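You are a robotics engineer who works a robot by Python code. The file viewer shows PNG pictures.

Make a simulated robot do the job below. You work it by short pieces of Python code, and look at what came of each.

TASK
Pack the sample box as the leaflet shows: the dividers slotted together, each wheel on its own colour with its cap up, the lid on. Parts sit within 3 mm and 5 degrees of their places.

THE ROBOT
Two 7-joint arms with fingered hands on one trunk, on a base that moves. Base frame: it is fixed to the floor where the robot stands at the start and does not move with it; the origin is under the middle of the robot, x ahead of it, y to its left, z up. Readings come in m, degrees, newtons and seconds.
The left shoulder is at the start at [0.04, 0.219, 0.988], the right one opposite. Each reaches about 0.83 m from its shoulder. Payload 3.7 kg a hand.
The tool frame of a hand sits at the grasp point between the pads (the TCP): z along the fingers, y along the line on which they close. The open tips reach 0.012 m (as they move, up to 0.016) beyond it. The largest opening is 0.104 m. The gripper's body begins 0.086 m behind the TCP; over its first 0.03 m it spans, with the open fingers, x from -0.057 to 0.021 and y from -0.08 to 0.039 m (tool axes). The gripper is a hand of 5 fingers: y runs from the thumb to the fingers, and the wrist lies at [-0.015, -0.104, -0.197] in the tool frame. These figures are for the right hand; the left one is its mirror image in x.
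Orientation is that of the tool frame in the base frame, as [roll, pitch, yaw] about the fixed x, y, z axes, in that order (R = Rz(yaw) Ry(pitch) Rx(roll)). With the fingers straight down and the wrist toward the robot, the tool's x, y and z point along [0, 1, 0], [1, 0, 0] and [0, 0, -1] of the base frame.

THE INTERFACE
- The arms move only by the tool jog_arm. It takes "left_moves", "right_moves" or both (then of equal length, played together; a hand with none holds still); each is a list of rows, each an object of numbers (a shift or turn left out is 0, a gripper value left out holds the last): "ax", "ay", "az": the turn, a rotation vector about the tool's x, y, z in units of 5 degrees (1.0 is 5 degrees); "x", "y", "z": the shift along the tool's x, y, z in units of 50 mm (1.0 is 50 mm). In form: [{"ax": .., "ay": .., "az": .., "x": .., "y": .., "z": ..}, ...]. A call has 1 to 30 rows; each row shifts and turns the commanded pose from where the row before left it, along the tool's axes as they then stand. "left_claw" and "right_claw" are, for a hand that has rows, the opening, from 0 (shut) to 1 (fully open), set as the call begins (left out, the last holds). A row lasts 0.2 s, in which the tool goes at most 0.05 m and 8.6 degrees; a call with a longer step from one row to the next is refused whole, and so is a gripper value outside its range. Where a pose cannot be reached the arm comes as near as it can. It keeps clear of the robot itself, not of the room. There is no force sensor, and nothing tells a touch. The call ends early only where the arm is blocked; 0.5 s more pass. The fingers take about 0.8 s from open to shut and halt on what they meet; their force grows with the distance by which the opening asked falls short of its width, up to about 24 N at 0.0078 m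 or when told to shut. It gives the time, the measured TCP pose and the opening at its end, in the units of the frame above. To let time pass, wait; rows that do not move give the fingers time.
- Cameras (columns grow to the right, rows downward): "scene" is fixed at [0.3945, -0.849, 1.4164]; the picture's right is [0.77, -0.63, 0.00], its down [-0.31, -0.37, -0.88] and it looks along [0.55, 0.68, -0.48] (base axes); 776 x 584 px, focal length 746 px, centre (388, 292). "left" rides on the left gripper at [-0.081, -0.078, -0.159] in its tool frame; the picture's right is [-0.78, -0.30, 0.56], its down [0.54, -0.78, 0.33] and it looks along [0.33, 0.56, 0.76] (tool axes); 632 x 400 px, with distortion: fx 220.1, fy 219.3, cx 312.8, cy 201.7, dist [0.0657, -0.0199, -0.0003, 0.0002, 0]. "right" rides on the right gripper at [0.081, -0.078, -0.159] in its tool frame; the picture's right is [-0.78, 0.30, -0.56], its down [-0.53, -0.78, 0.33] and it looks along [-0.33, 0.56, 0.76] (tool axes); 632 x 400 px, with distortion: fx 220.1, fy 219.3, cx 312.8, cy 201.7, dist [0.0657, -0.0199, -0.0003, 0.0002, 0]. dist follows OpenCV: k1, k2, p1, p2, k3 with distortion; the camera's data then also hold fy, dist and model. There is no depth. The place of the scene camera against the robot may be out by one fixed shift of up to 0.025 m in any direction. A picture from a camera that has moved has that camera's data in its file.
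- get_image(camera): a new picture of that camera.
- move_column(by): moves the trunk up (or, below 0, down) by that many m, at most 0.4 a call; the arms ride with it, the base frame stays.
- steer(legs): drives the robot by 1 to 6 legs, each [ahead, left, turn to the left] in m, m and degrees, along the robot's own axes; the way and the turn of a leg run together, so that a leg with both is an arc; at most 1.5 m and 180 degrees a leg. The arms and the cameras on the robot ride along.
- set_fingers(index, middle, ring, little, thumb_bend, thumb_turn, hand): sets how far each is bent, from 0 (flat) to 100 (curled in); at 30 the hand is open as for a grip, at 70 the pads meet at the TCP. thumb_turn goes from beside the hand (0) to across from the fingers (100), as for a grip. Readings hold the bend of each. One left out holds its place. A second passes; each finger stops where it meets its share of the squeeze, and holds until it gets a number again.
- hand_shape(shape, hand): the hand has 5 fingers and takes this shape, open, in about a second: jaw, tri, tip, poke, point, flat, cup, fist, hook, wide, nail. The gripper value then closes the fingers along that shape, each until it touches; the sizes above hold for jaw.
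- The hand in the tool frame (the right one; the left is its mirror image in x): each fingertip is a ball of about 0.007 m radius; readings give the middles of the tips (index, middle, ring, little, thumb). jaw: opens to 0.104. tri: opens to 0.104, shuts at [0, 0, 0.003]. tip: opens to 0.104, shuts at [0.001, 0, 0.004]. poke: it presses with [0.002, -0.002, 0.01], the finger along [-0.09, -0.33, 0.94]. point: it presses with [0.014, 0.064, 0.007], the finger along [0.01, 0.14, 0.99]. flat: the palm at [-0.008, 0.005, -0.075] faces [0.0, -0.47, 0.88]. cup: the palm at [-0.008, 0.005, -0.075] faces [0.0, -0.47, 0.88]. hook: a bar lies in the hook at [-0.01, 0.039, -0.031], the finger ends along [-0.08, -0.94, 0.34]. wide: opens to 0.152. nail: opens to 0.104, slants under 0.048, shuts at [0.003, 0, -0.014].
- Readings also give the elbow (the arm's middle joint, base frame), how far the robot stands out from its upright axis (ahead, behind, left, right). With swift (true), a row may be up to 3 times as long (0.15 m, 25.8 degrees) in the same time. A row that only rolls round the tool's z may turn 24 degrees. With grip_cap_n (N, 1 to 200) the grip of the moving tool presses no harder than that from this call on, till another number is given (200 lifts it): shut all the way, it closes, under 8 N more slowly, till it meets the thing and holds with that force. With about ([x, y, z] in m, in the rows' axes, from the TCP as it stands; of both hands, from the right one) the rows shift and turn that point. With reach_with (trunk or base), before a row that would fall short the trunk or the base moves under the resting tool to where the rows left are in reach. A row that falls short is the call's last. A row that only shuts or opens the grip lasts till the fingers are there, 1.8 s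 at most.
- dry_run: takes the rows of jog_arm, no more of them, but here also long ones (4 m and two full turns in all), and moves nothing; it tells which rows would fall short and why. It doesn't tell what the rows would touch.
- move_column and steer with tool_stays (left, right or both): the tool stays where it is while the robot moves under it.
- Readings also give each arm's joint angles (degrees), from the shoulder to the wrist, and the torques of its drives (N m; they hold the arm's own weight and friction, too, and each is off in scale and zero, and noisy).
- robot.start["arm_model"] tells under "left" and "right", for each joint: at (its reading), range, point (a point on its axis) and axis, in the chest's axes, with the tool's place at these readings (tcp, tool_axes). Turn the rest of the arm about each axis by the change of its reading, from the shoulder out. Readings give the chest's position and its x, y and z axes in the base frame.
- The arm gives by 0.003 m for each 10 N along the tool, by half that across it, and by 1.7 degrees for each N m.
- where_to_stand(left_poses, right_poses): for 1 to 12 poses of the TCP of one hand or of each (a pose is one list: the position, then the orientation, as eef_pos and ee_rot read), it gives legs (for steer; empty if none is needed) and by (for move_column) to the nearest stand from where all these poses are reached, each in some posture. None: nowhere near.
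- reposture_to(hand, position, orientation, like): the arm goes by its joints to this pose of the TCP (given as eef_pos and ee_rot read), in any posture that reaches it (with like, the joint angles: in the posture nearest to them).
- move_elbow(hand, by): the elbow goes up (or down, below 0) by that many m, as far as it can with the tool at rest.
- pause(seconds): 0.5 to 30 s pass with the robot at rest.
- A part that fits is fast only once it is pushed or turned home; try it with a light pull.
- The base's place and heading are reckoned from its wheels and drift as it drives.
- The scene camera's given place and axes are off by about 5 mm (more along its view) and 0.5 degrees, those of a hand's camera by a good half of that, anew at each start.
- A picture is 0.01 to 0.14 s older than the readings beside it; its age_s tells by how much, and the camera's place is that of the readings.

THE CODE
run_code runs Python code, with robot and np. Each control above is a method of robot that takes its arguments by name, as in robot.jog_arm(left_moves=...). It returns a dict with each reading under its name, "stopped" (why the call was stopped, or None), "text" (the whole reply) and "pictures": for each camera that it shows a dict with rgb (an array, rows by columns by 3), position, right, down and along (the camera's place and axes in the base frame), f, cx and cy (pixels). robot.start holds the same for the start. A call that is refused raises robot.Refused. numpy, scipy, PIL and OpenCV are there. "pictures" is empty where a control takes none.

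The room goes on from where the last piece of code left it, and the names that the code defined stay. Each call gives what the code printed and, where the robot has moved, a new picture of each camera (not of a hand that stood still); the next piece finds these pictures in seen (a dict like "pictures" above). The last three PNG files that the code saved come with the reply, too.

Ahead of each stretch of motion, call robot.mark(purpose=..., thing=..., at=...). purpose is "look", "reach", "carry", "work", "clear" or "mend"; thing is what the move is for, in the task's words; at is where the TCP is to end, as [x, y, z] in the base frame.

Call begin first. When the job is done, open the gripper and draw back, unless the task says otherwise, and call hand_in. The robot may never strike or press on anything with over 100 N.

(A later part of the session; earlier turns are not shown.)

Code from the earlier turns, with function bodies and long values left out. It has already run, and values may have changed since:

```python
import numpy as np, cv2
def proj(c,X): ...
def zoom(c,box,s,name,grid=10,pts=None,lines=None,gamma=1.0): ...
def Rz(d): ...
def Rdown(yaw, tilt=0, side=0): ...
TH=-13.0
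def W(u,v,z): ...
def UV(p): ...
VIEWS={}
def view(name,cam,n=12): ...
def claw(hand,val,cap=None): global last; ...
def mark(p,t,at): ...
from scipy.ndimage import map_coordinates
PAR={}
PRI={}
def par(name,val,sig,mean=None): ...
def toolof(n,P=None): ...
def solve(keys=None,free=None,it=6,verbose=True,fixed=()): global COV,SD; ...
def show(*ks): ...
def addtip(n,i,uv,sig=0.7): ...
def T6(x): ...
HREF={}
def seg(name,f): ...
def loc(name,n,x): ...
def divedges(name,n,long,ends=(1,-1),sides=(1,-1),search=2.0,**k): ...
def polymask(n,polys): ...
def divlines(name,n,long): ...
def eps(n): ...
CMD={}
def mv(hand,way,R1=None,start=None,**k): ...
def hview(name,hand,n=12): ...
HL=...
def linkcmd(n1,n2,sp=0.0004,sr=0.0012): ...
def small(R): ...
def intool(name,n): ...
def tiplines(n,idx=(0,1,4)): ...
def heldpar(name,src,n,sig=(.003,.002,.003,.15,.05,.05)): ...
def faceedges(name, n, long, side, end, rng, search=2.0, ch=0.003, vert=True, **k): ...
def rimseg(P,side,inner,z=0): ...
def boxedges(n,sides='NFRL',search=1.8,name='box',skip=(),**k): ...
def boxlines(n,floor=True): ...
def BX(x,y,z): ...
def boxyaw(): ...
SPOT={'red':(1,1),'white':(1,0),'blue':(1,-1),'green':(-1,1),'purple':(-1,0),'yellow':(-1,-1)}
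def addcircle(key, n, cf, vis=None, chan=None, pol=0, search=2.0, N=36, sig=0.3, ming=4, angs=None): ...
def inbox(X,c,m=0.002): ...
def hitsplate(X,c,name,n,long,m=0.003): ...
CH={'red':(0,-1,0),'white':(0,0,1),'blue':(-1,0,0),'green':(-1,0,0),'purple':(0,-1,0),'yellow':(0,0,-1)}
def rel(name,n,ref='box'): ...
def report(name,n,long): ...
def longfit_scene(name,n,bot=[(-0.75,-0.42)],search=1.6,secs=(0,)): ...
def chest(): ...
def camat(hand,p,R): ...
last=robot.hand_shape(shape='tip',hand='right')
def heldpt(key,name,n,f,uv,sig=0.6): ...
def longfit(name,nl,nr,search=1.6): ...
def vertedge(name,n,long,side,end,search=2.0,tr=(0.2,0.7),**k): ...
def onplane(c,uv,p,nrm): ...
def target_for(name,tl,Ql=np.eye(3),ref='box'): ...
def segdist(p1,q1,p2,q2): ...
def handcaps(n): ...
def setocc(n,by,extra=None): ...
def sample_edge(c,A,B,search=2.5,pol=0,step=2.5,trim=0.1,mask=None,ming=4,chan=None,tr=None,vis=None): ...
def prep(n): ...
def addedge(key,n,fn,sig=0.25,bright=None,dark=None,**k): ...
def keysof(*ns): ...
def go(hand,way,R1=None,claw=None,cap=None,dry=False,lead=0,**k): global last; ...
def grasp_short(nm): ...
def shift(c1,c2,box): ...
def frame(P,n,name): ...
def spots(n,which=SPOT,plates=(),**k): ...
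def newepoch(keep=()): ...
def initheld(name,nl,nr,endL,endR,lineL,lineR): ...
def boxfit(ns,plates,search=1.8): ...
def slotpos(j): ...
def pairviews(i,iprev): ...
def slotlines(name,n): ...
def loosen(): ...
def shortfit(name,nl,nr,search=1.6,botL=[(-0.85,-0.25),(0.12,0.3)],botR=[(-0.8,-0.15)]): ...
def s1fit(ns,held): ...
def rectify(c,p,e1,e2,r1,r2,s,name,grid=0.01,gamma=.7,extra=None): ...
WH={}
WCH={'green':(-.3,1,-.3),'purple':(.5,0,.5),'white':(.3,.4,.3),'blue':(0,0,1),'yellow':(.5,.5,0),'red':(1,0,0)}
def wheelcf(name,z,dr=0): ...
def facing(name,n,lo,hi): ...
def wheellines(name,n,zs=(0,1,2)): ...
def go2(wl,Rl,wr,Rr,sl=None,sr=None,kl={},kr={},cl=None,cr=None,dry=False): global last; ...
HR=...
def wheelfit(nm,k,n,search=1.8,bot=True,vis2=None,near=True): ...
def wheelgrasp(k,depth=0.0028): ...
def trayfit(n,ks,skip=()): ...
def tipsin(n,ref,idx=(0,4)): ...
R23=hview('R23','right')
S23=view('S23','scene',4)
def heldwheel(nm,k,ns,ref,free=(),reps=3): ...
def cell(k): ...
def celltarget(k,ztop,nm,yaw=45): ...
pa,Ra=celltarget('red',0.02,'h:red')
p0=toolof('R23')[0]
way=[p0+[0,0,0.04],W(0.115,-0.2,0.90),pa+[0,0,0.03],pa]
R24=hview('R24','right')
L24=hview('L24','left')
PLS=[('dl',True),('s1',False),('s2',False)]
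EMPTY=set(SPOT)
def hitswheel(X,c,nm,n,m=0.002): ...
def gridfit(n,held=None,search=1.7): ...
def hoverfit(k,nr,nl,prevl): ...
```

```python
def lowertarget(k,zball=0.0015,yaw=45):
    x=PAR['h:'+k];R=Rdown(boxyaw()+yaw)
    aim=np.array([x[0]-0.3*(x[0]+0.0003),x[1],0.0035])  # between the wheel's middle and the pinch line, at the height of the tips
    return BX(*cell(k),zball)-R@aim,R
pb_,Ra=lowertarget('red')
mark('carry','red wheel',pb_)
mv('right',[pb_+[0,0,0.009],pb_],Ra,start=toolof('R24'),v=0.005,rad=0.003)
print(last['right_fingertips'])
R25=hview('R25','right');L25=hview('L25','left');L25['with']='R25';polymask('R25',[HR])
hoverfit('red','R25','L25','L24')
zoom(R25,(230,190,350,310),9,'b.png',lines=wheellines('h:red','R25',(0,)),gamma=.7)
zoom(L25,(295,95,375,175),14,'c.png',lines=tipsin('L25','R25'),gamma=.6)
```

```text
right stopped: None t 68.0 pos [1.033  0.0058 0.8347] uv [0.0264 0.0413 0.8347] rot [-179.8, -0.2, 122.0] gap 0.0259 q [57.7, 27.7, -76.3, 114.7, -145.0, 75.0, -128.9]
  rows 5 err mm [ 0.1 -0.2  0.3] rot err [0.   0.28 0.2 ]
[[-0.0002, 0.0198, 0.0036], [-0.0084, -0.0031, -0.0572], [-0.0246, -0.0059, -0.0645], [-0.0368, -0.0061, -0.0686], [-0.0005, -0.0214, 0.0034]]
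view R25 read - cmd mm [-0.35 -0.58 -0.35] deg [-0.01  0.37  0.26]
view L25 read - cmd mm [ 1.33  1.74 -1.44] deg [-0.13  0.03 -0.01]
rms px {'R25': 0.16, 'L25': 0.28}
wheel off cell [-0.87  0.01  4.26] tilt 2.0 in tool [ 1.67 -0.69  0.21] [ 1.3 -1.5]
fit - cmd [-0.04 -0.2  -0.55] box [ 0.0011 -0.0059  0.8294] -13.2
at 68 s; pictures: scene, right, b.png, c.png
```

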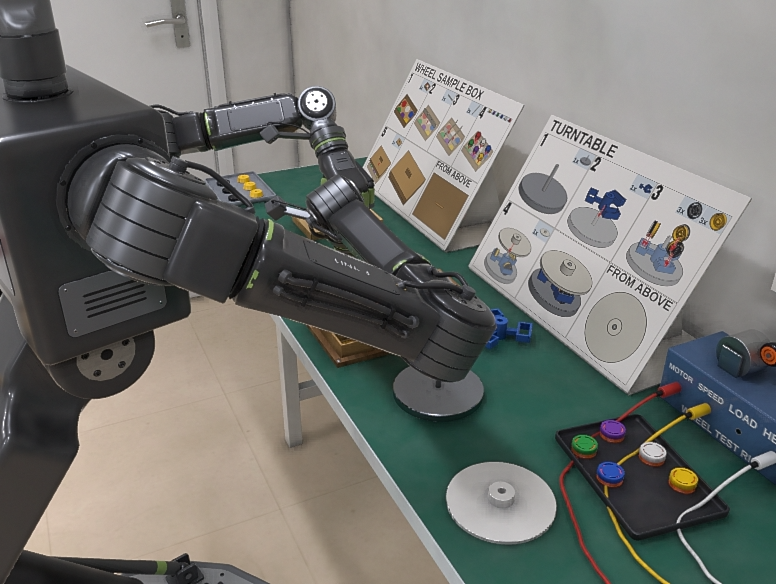

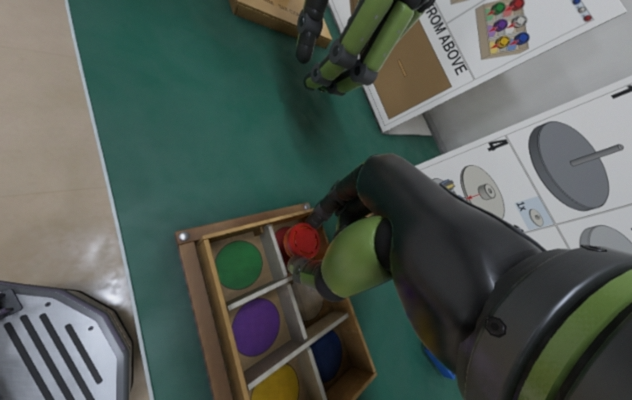

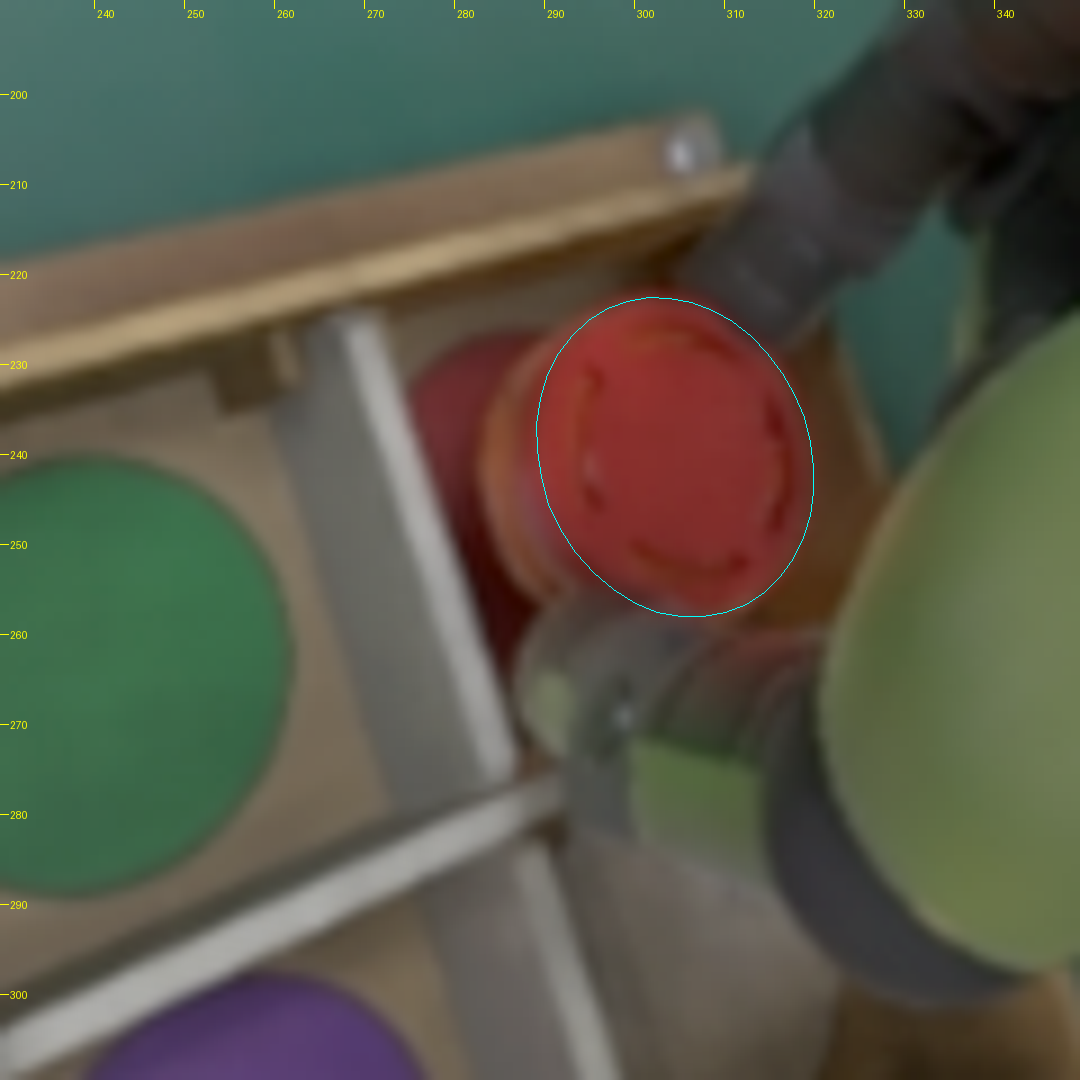

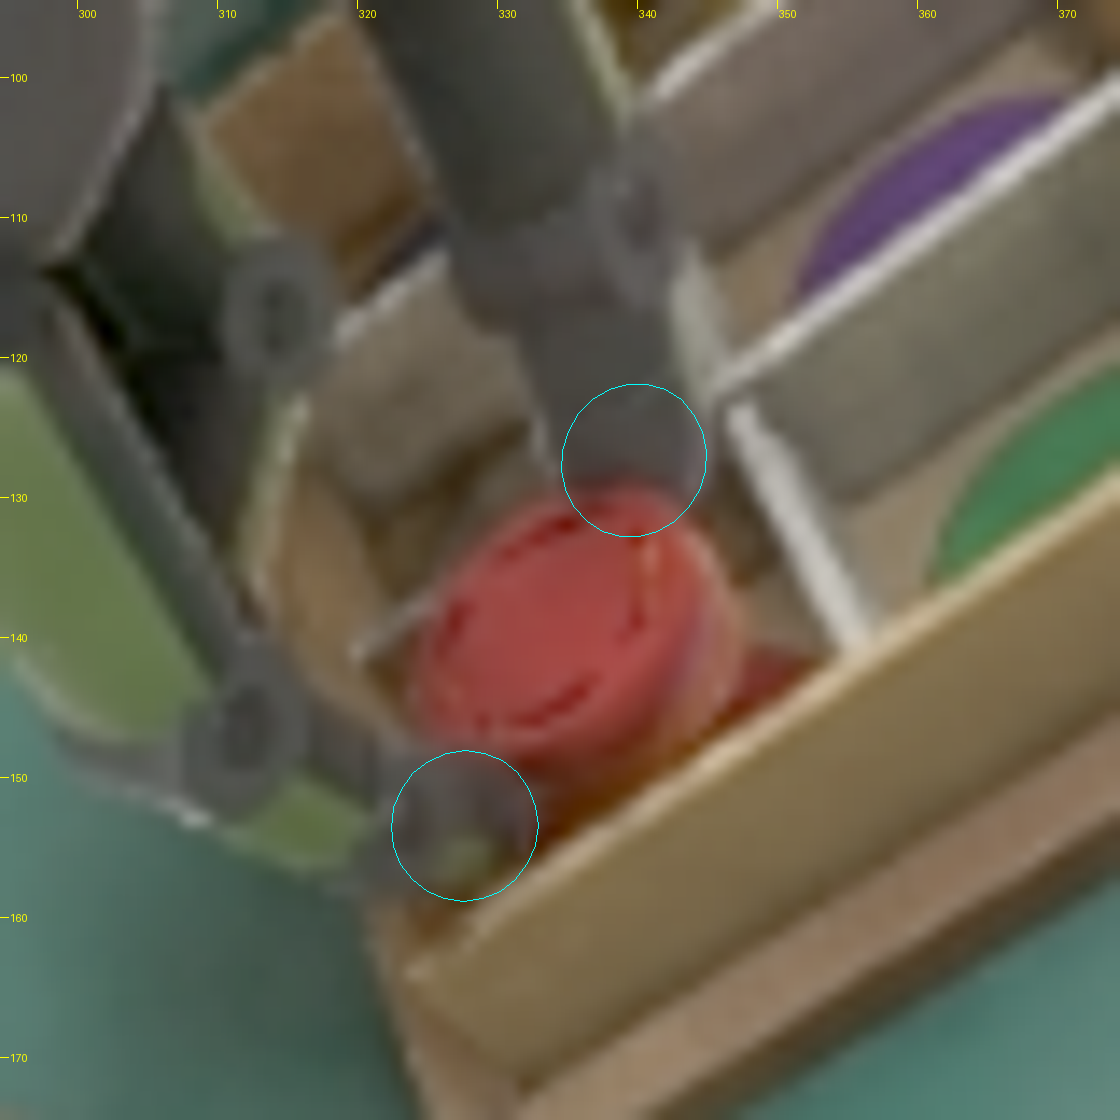

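```python
mark('clear','red wheel',CMD['right'][0])
claw('right',0.305)
R26=hview('R26','right');L26=hview('L26','left');L26['with']='R26';polymask('R26',[HR])
def placedpar(k): par('c_'+k,list(BX(*cell(k),-PAR['bd'][3]+0.012))+[0,0,0],[.004,.004,.001,1e-8,1e-8,1e-8])
placedpar('red')
zoom(R26,(230,190,350,310),9,'b.png',lines=wheellines('c_red','R26',(0,)),gamma=.7)
zoom(L26,(295,95,375,175),14,'c.png',lines=wheellines('c_red','L26',(0,)),gamma=.6)
```

```text
right stopped: None t 69.2 pos [1.0327 0.0052 0.8359] uv [0.0262 0.0406 0.8359] rot [-179.7, -0.2, 122.0] gap 0.0309 q [57.7, 27.7, -76.3, 114.7, -145.0, 75.0, -128.9]
  tips [[0.0002, 0.0215, 0.0033], [-0.0084, -0.0031, -0.0572], [-0.0246, -0.0059, -0.0645], [-0.0368, -0.0061, -0.0686], [0.0, -0.0227, 0.0028]] [59.0, 100.0, 100.0, 100.0, 58.0, 100.0]
view R26 read - cmd mm [-0.74 -0.98  0.19] deg [-0.05  0.43  0.29]
view L26 read - cmd mm [ 1.19  1.91 -1.44] deg [-0.13  0.03 -0.01]
at 69 s; pictures: scene, right, b.png, c.png
```

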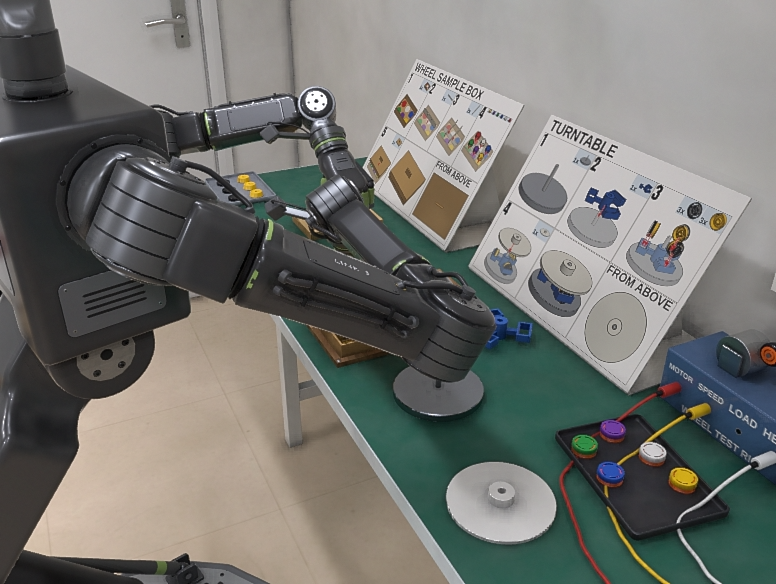

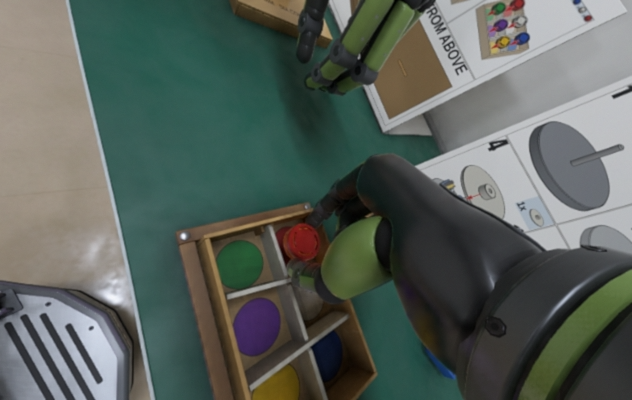

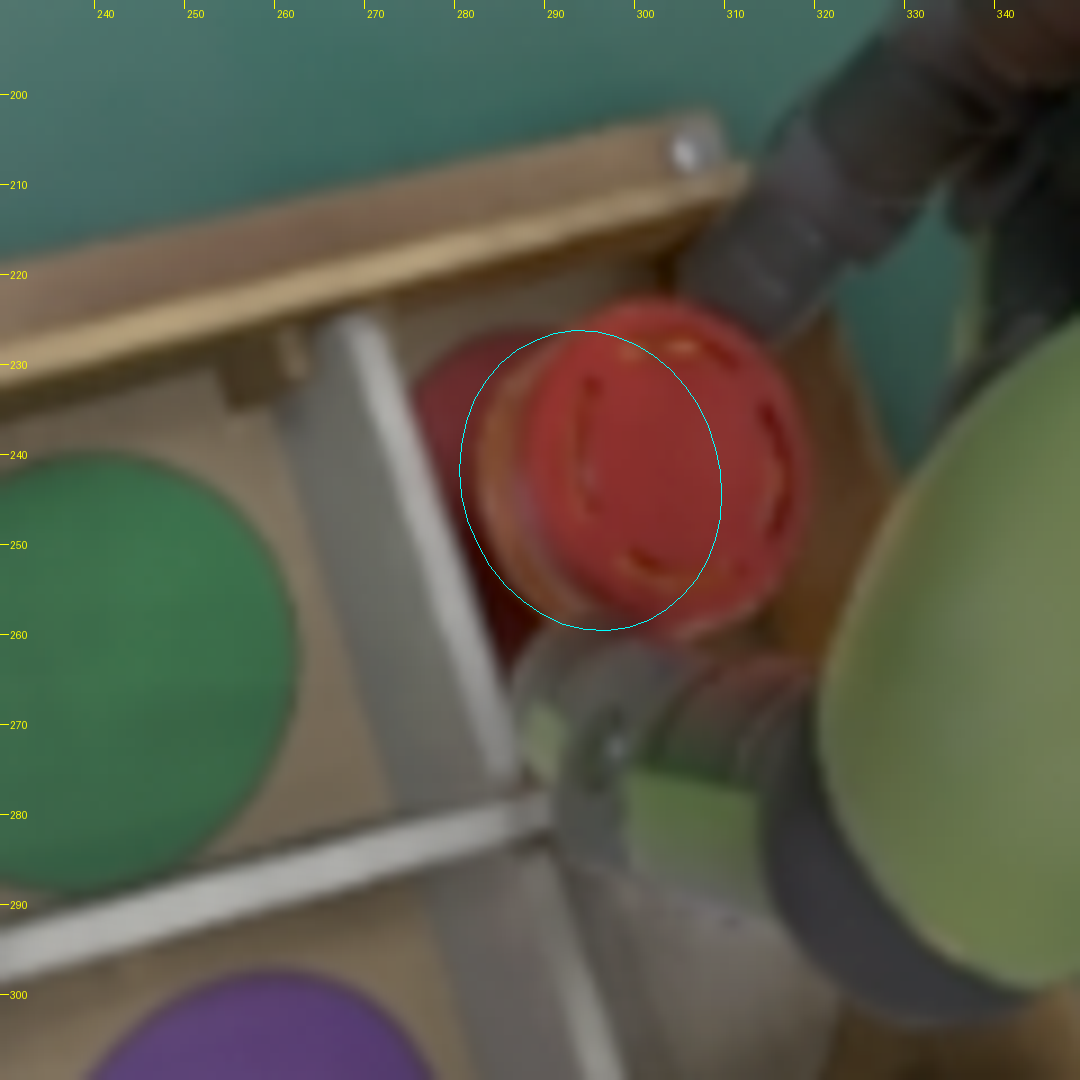

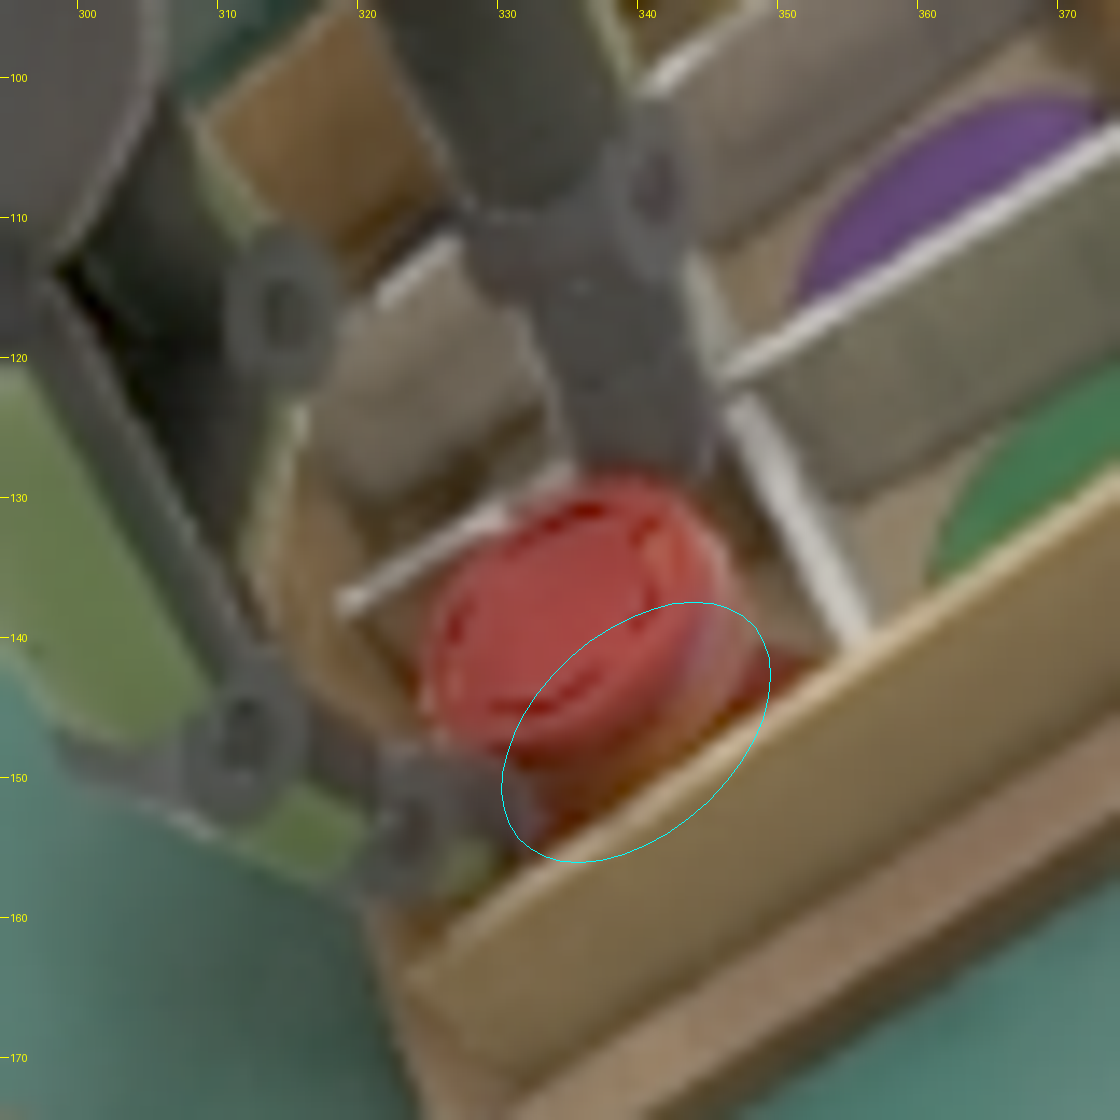

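```python
def fitshort(nm,ns,held=None,yaws=np.radians(np.arange(-15,15.1,0.5))):
    # coarse search over the yaw by the brightness of the top strip, then edges
    best=[]
    for dy in yaws:
        x=PAR[nm].copy();x[5]=PAR['box'][5]-np.pi/2+dy;p,R=T6(x);sc_=0
        for n in ns:
            c=prep(n);X=p+np.linspace(-.043,.043,40)[:,None]*R[:,1];uv=proj(c,X)
            sc_+=map_coordinates(c['_f'][:,:,2],[uv[:,1],uv[:,0]],order=1).mean()
        best.append(sc_)
    PAR[nm][5]=PAR['box'][5]-np.pi/2+yaws[int(np.argmax(best))]
fitshort('s1',['R26','L26']);PRI['h:red'][1][:3]=0.002
hoverfit('red','R26','L26','L25')
for nm,lg in PLS: report(nm,'R26',lg)
zoom(R26,(190,190,380,400),5,'b.png',lines=divlines('s1','R26',False)+tiplines('R26',(0,4)),gamma=.7)
zoom(L26,(280,50,410,190),9,'c.png',lines=divlines('s1','L26',False),gamma=.7)
```

```text
rms px {'R26': 0.15, 'L26': 0.3}
wheel off cell [-2.02 -0.39  4.17] tilt 1.1 in tool [ 1.72 -1.3   0.15] [ 0.3 -1.3]
fit - cmd [-0.51 -0.3  -0.69] box [ 0.0013 -0.006   0.8295] -13.24
top mid [-0.08  0.86 -3.69] euler [ 0.14 -0.13  0.39] bottom ends [  0.44 -69.16 -25.52] [ -0.5   70.99 -25.19]
top mid [-0.38 23.26 -3.62] euler [  0.1    0.09 -99.15] bottom ends [-45.39  30.55 -25.37] [ 44.71  16.03 -25.21]
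top mid [  0.13 -24.73  -3.76] euler [  0.05   0.04 -90.56] bottom ends [-45.48 -24.27 -25.47] [ 45.78 -25.15 -25.38]
at 69 s; pictures: b.png, c.png
```

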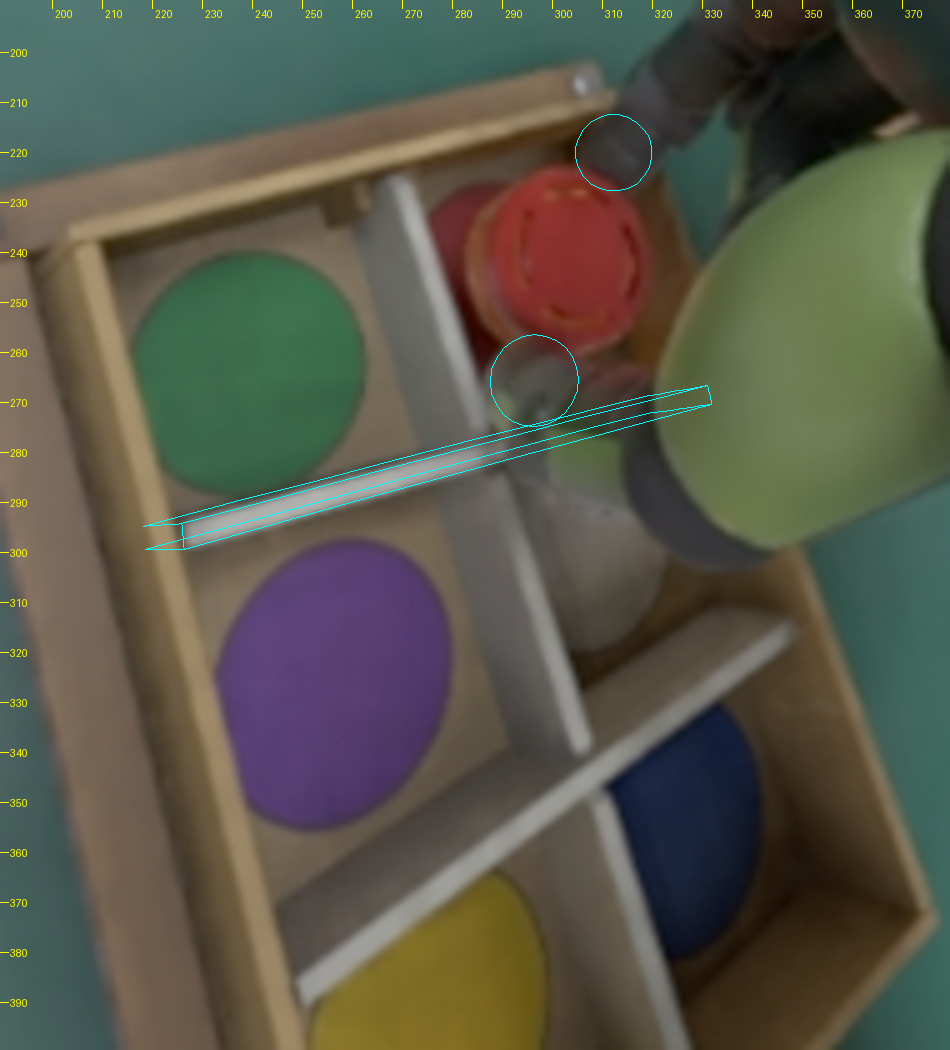

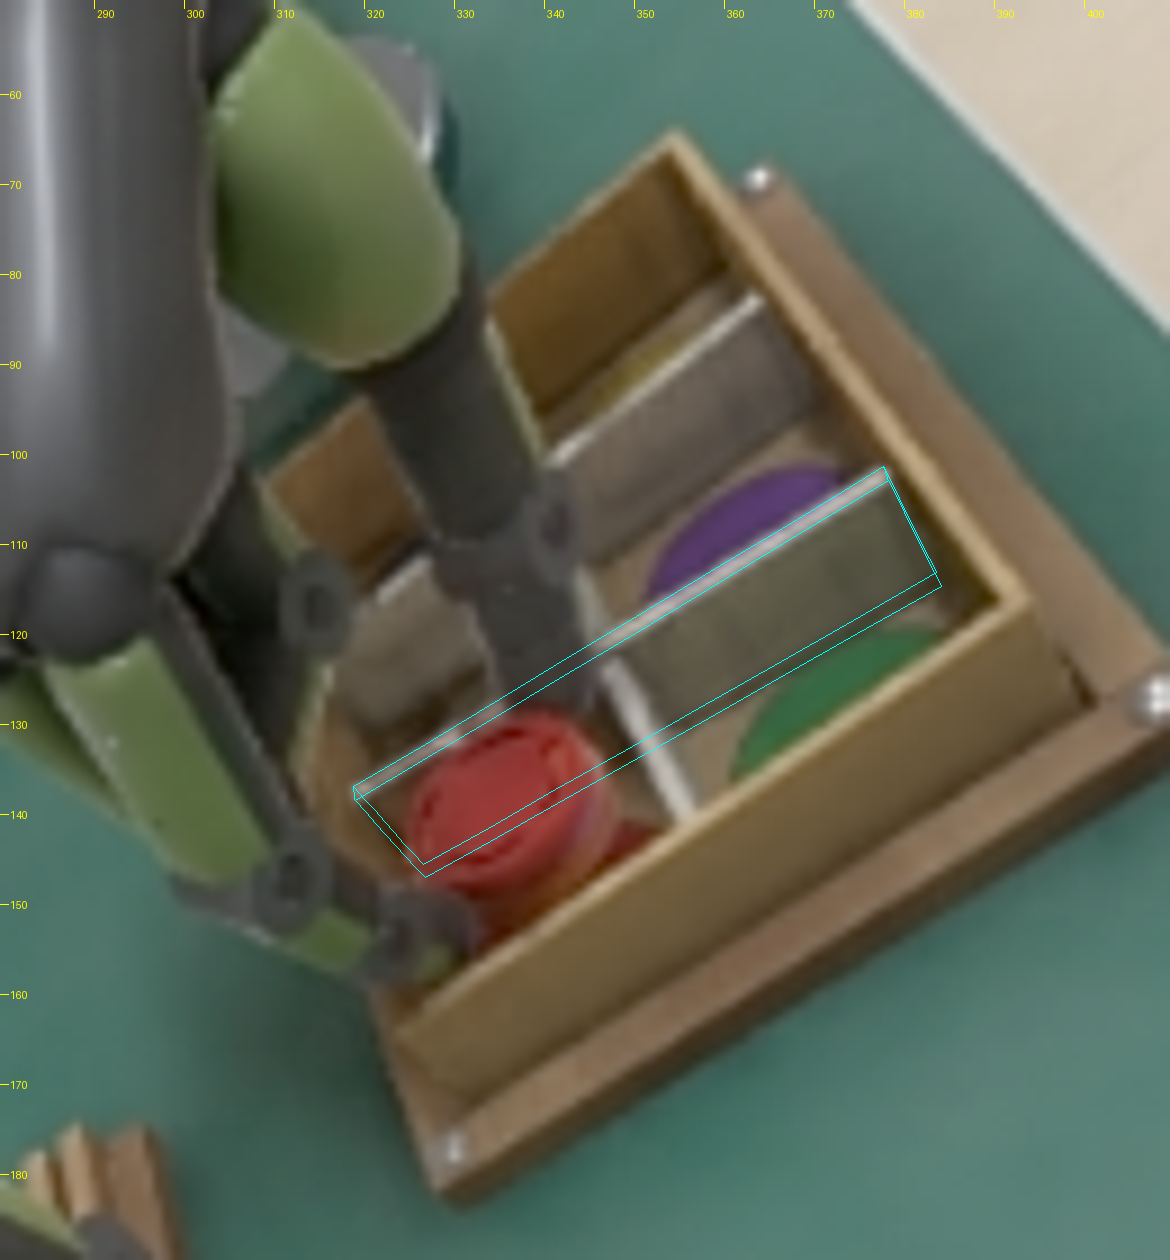

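```python
PAR['h:red'][1]=-0.0006
def lowertarget(k,zball=0.0078,yaw=45):
    x=PAR['h:'+k];R=Rdown(boxyaw()+yaw)
    return BX(*cell(k),zball)-R@np.array([x[0],x[1],0.0035]),R
pb_,Ra=lowertarget('red')
mark('mend','red wheel',pb_)
p0=toolof('R26')[0]
mv('right',[p0+[0,0,0.004],pb_],Ra,start=toolof('R26'),v=0.004,rad=0.002,claw=0.0,cap=5,lead=3)
print(last['right_fingertips'])
R27=hview('R27','right');L27=hview('L27','left');L27['with']='R27';polymask('R27',[HR])
hoverfit('red','R27','L27','L26')
for nm,lg in PLS: report(nm,'R27',lg)
zoom(R27,(230,190,350,310),9,'b.png',lines=wheellines('h:red','R27',(0,)),gamma=.7)
```

```text
right stopped: None t 70.7 pos [1.0349 0.0044 0.8413] uv [0.0286 0.0404 0.8413] rot [-179.7, 0.2, 121.5] gap 0.0241 q [57.5, 27.2, -75.0, 115.0, -145.2, 76.8, -129.2]
  rows 5 err mm [ 1.2 -0.7  0.5] rot err [-0.35  0.07 -0.26]
[[-0.0002, 0.0201, 0.0043], [-0.0083, -0.0042, -0.0532], [-0.0247, -0.0064, -0.0612], [-0.0358, -0.0066, -0.0668], [-0.0004, -0.021, 0.0021]]
view R27 read - cmd mm [ 0.78 -0.23  0.64] deg [-0.35  0.01 -0.22]
view L27 read - cmd mm [ 1.36  1.84 -1.24] deg [-0.13  0.03 -0.02]
rms px {'R27': 0.19, 'L27': 0.28}
wheel off cell [ 0.72  0.21 10.87] tilt 3.6 in tool [ 2.11 -0.8   0.64] [-0.3 -3.4]
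fit - cmd [1.08 0.04 0.2 ] box [ 0.0013 -0.0061  0.8295] -13.2
top mid [-0.01  0.95 -3.74] euler [ 0.15 -0.19  0.24] bottom ends [  0.35 -69.07 -25.59] [ -0.23  71.08 -25.23]
top mid [-0.35 23.4  -3.59] euler [  0.01   0.06 -99.28] bottom ends [-45.38  30.78 -25.27] [ 44.7   16.06 -25.25]
top mid [  0.12 -24.47  -3.74] euler [ -0.04   0.02 -90.71] bottom ends [-45.53 -23.9  -25.38] [ 45.73 -25.03 -25.45]
at 71 s; pictures: scene, right, b.png
```

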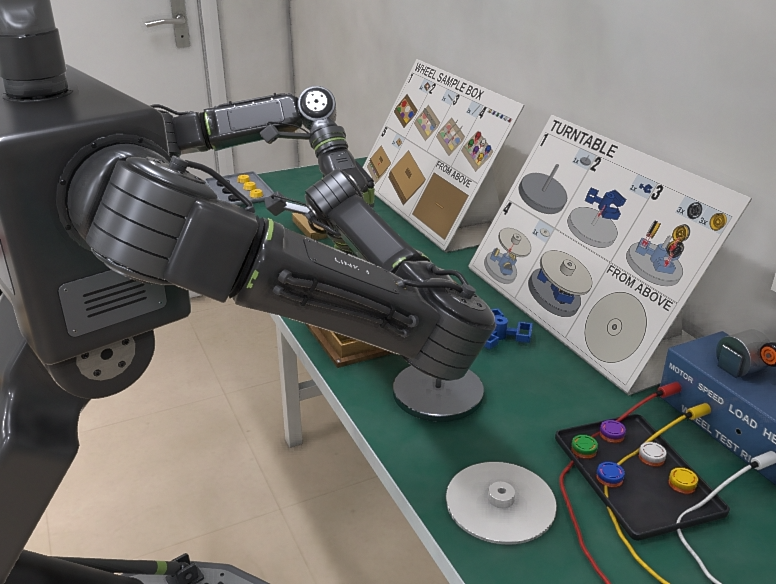

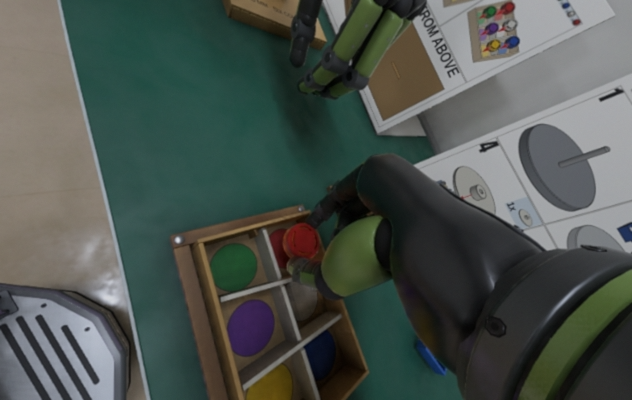

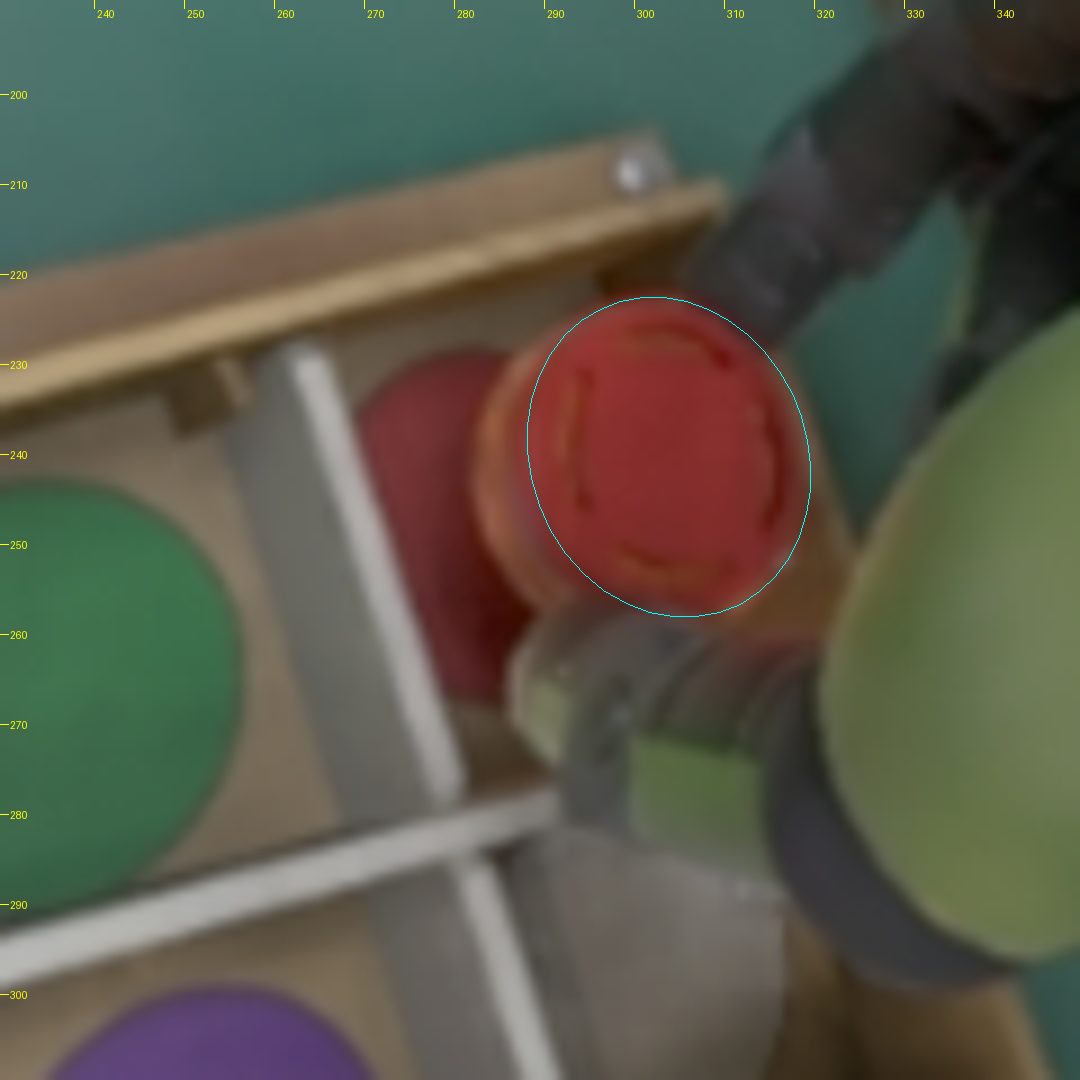

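```python
mark('clear','red wheel',CMD['right'][0])
claw('right',0.35)
R28=hview('R28','right');L28=hview('L28','left');L28['with']='R28';polymask('R28',[HR])
placedpar('red')
zoom(R28,(230,190,350,310),9,'b.png',lines=wheellines('c_red','R28',(0,)),gamma=.7)
zoom(L28,(295,95,375,175),14,'c.png',lines=wheellines('c_red','L28',(0,)),gamma=.6)
```

```text
right stopped: None t 72.0 pos [1.0349 0.0046 0.8413] uv [0.0285 0.0406 0.8413] rot [-179.8, 0.2, 121.5] gap 0.036 q [57.5, 27.2, -75.0, 115.0, -145.2, 76.8, -129.2]
  tips [[0.0005, 0.0263, 0.0038], [-0.0077, -0.0039, -0.047], [-0.025, -0.0054, -0.0567], [-0.0369, -0.0081, -0.0624], [0.0006, -0.027, 0.0029]] [55.0, 94.0, 96.0, 97.0, 57.0, 100.0]
view R28 read - cmd mm [ 0.77 -0.03  0.64] deg [-0.31 -0.04 -0.2 ]
view L28 read - cmd mm [ 1.33  1.74 -1.44] deg [-0.13  0.03 -0.01]
at 72 s; pictures: scene, right, b.png, c.png
```

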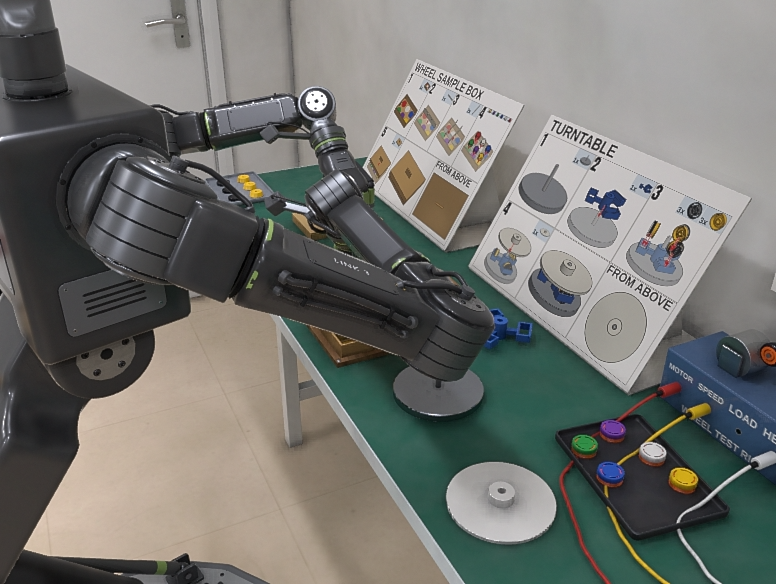

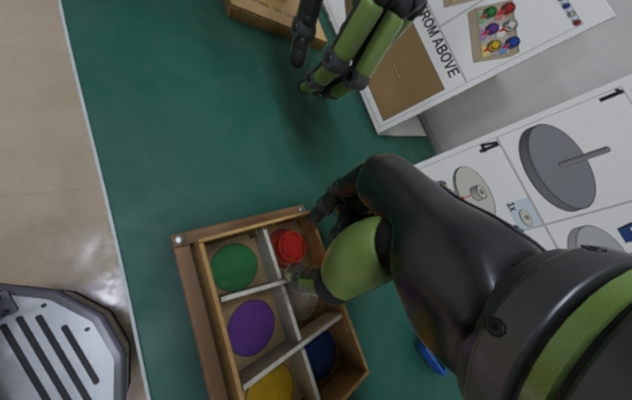

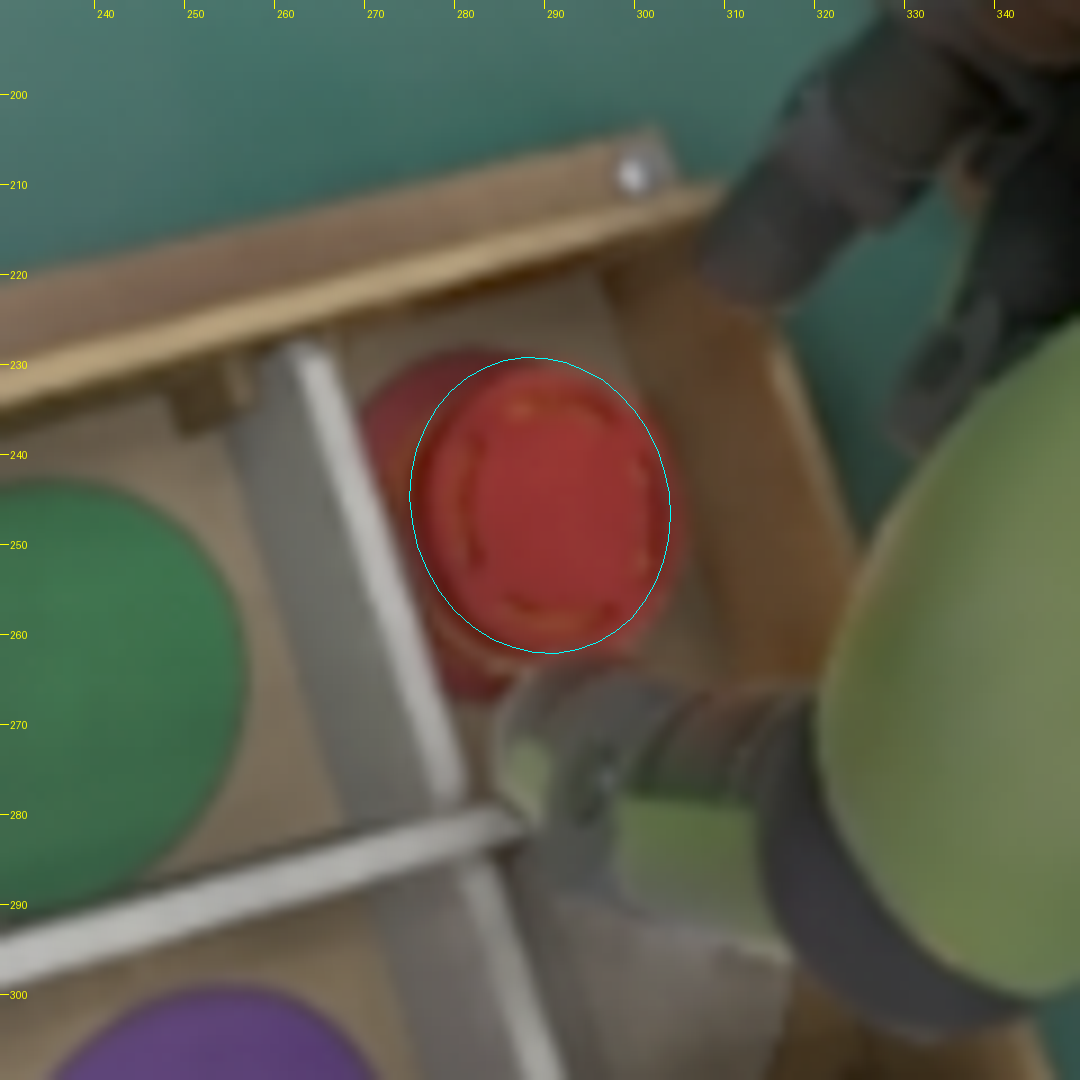

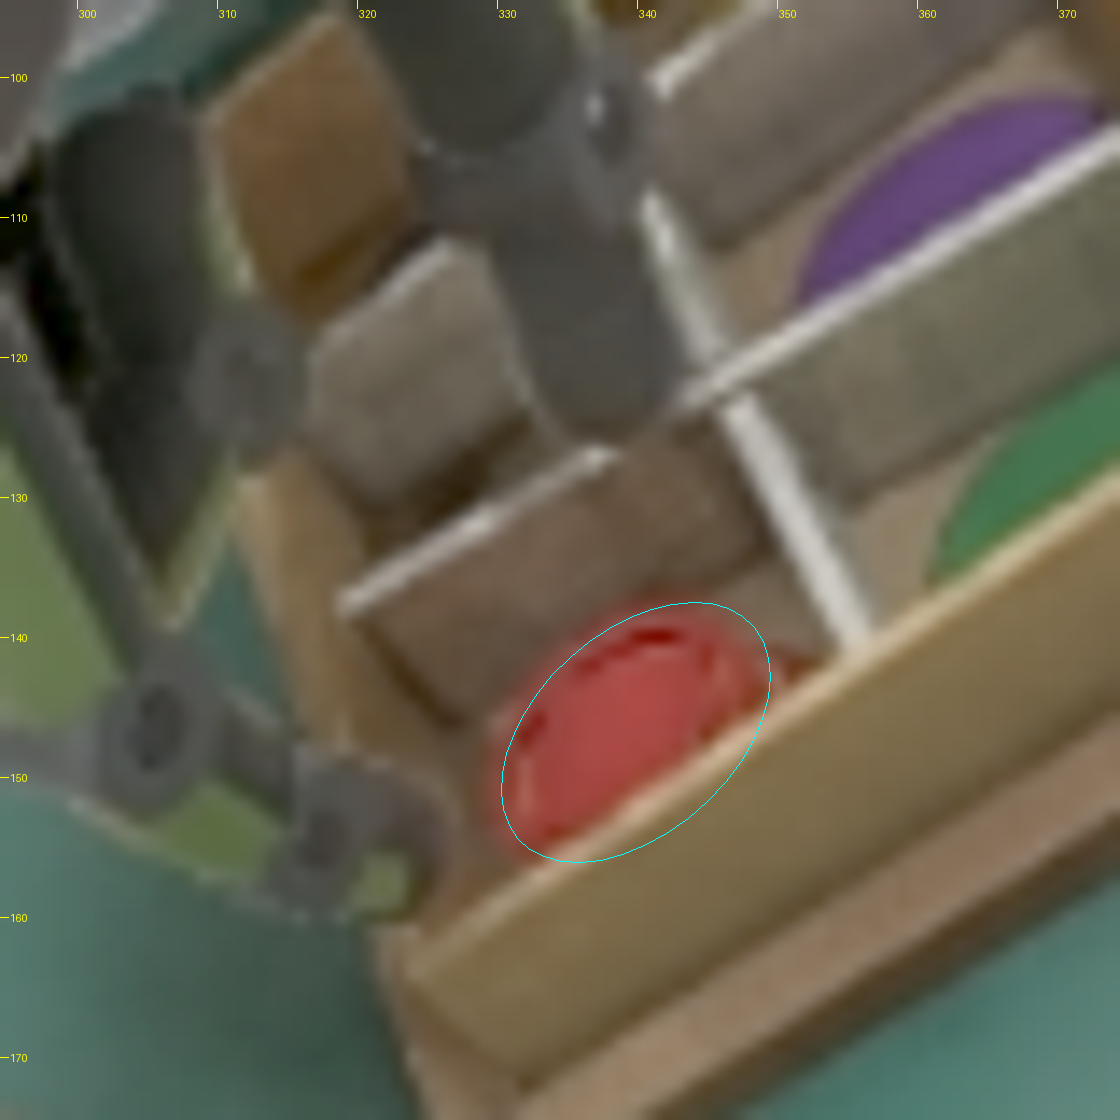

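```python
def placedfit(ks,ns,free=(),search=2.5):
    for rep in range(3):
        for k in ks:
            nm='c_'+k
            for n in ns:
                vis=lambda X,c,n=n:inbox(X,c,0.0015) and not any(hitsplate(X,c,m_,n,l_,0.002) for m_,l_ in PLS)
                addcircle((nm,'top'),n,wheelcf(nm,0),vis=lambda X,c,n=n,nm=nm,vis=vis:facing(nm,n,-1,0.0)(X,c) and vis(X,c),chan='any',search=search if rep==0 else 1.3,N=36,ming=8)
                if rep>0: addcircle((nm,'topn'),n,wheelcf(nm,0),vis=lambda X,c,n=n,nm=nm,vis=vis:facing(nm,n,0.4,1)(X,c) and vis(X,c),chan=WCH[k],pol=1,search=1.2,N=36,ming=6,sig=0.5)
        solve([kk for kk in keysof(*ns) if isinstance(kk[0],tuple) and str(kk[0][0]).startswith('c_')],free=['c_'+k for k in ks],verbose=False)
    for k in ks:
        t_,_=rel('c_'+k,ns[0]);print(k,'off its spot mm',np.round((t_-np.r_[cell(k),-PAR['bd'][3]])*1000,2),np.round(SD['c_'+k][:3]*1000,2))
def afterfit(nr,nl):
    setocc(nr,[nr]);setocc(nl,[nr]);polymask(nl,[HL]);polymask(nr,[HR]);loosen()
    for rep in range(2):
        for n in(nr,nl): gridfit(n,None,2.3 if rep==0 else 1.6)
        solve([k for k in keysof(nr,nl) if not(isinstance(k[0],tuple) and str(k[0][0]).startswith('c_'))],free=['box','dl','s1','s2','v_'+nr,'v_'+nl],verbose=rep==1)
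EMPTY.discard('red');afterfit('R28','L28');placedfit(['red'],['R28','L28'])
zoom(R28,(255,210,325,280),14,'b.png',lines=wheellines('c_red','R28',(0,)),pts=eps('R28'),gamma=.7)
p0,Ra=toolof('R28');ti=np.array(last['right_fingertips'][0])
at=lambda x,y,z:BX(x,y,z)-Ra@ti
way=[p0+[0,0,0.007],at(-0.033,0.042,0.0145),at(-0.033,0.042,-0.0065),at(-0.033,0.0325,-0.0065)]
mv('right',way,Ra,start=toolof('R28'),v=0.012,rad=0.004,dry=True)
```

```text
rms px {'R28': 0.13, 'L28': 0.26}
red off its spot mm [ 1.5  -1.4  11.58] [0.29 0.27 0.43]
13 every row is in reach
right fingertips at the last pose, as now bent (base frame): [[0.973, 0.003, 0.823], [0.952, -0.019, 0.875], [0.959, -0.034, 0.883], [0.963, -0.046, 0.89], [0.928, -0.024, 0.824]]
at 72 s; pictures: scene, b.png
```

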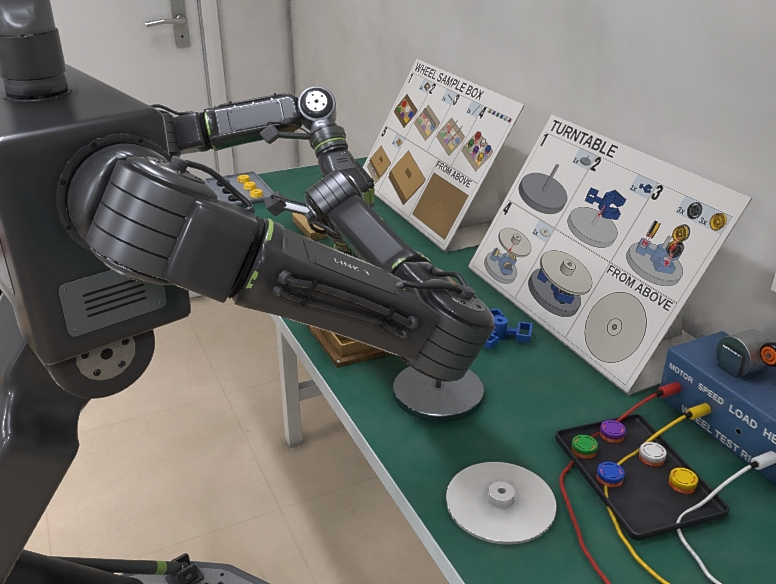

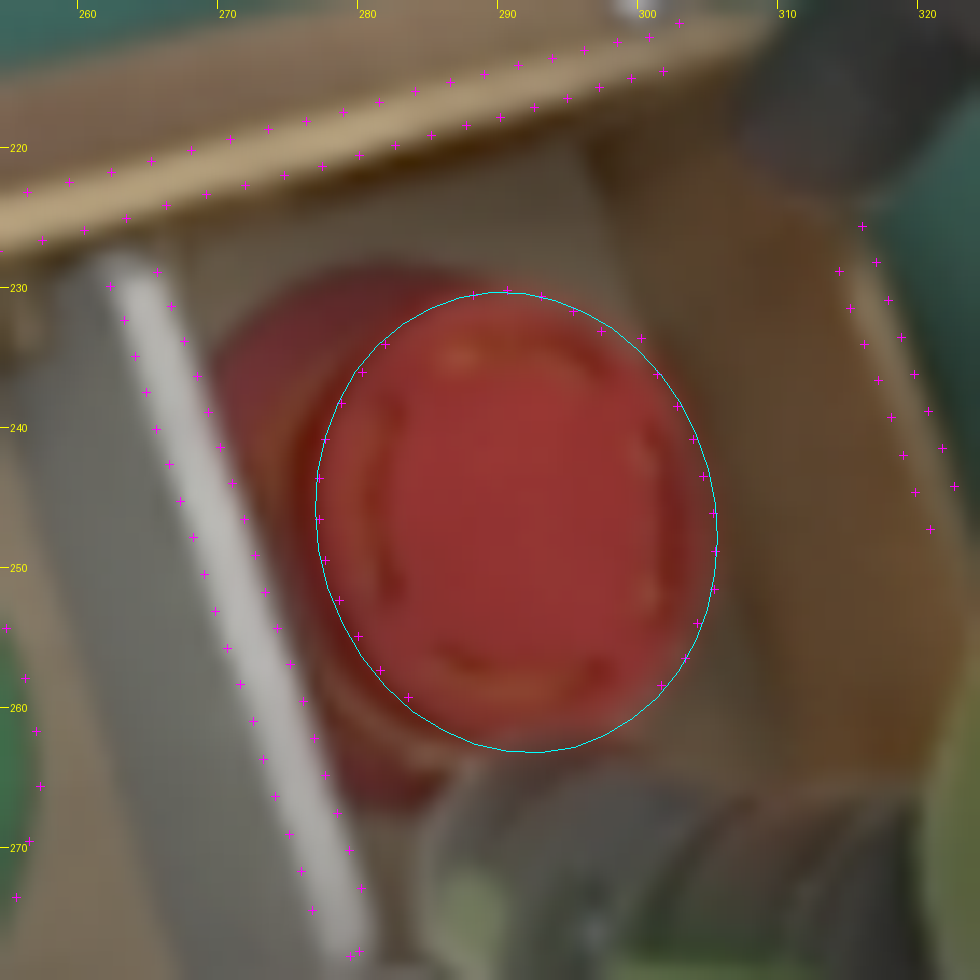

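```python
mark('mend','short divider',way[2])
mv('right',way[:3],Ra,start=toolof('R28'),v=0.016,rad=0.005)
R29=hview('R29','right');L29=hview('L29','left');L29['with']='R29'
afterfit('R29','L29')
def tipbox(n,i): 
    p,R=toolof(n);pb,Rb=T6(PAR['box']);return (p+R@np.array(VIEWS[n]['tips'][i])-pb)@Rb*1000
print(tipbox('R29',0),tipbox('R29',4));report('s1','R29',False)
zoom(R29,(250,140,400,290),7,'b.png',lines=tiplines('R29',(0,4))+divlines('s1','R29',False),gamma=.7)
zoom(L29,(320,60,420,160),10,'c.png',lines=tipsin('L29','R29'),gamma=.6)
```

```text
right stopped: None t 74.4 pos [ 0.9538 -0.0022  0.8276] uv [-0.049   0.0157  0.8276] rot [-179.9, 0.2, 121.6] gap 0.0355 q [52.5, 29.6, -80.5, 129.1, -154.3, 83.9, -119.6]
  rows 10 err mm [ 1.  -1.6  0.7] rot err [ 0.08 -0.02  0.02]
view R29 read - cmd mm [ 0.16 -1.41 -0.01] deg [-0.03  0.   -0.01]
view L29 read - cmd mm [ 1.35  1.64 -1.44] deg [-0.13  0.03 -0.01]
rms px {'R29': 0.17, 'L29': 0.34}
[-32.3537  41.7742  -6.5702] [-69.2653   4.5814  -5.6286]
top mid [-0.31 23.48 -3.56] euler [  0.02   0.06 -99.43] bottom ends [-45.32  30.98 -25.25] [ 44.72  16.02 -25.22]
at 74 s; pictures: scene, right, b.png, c.png
```

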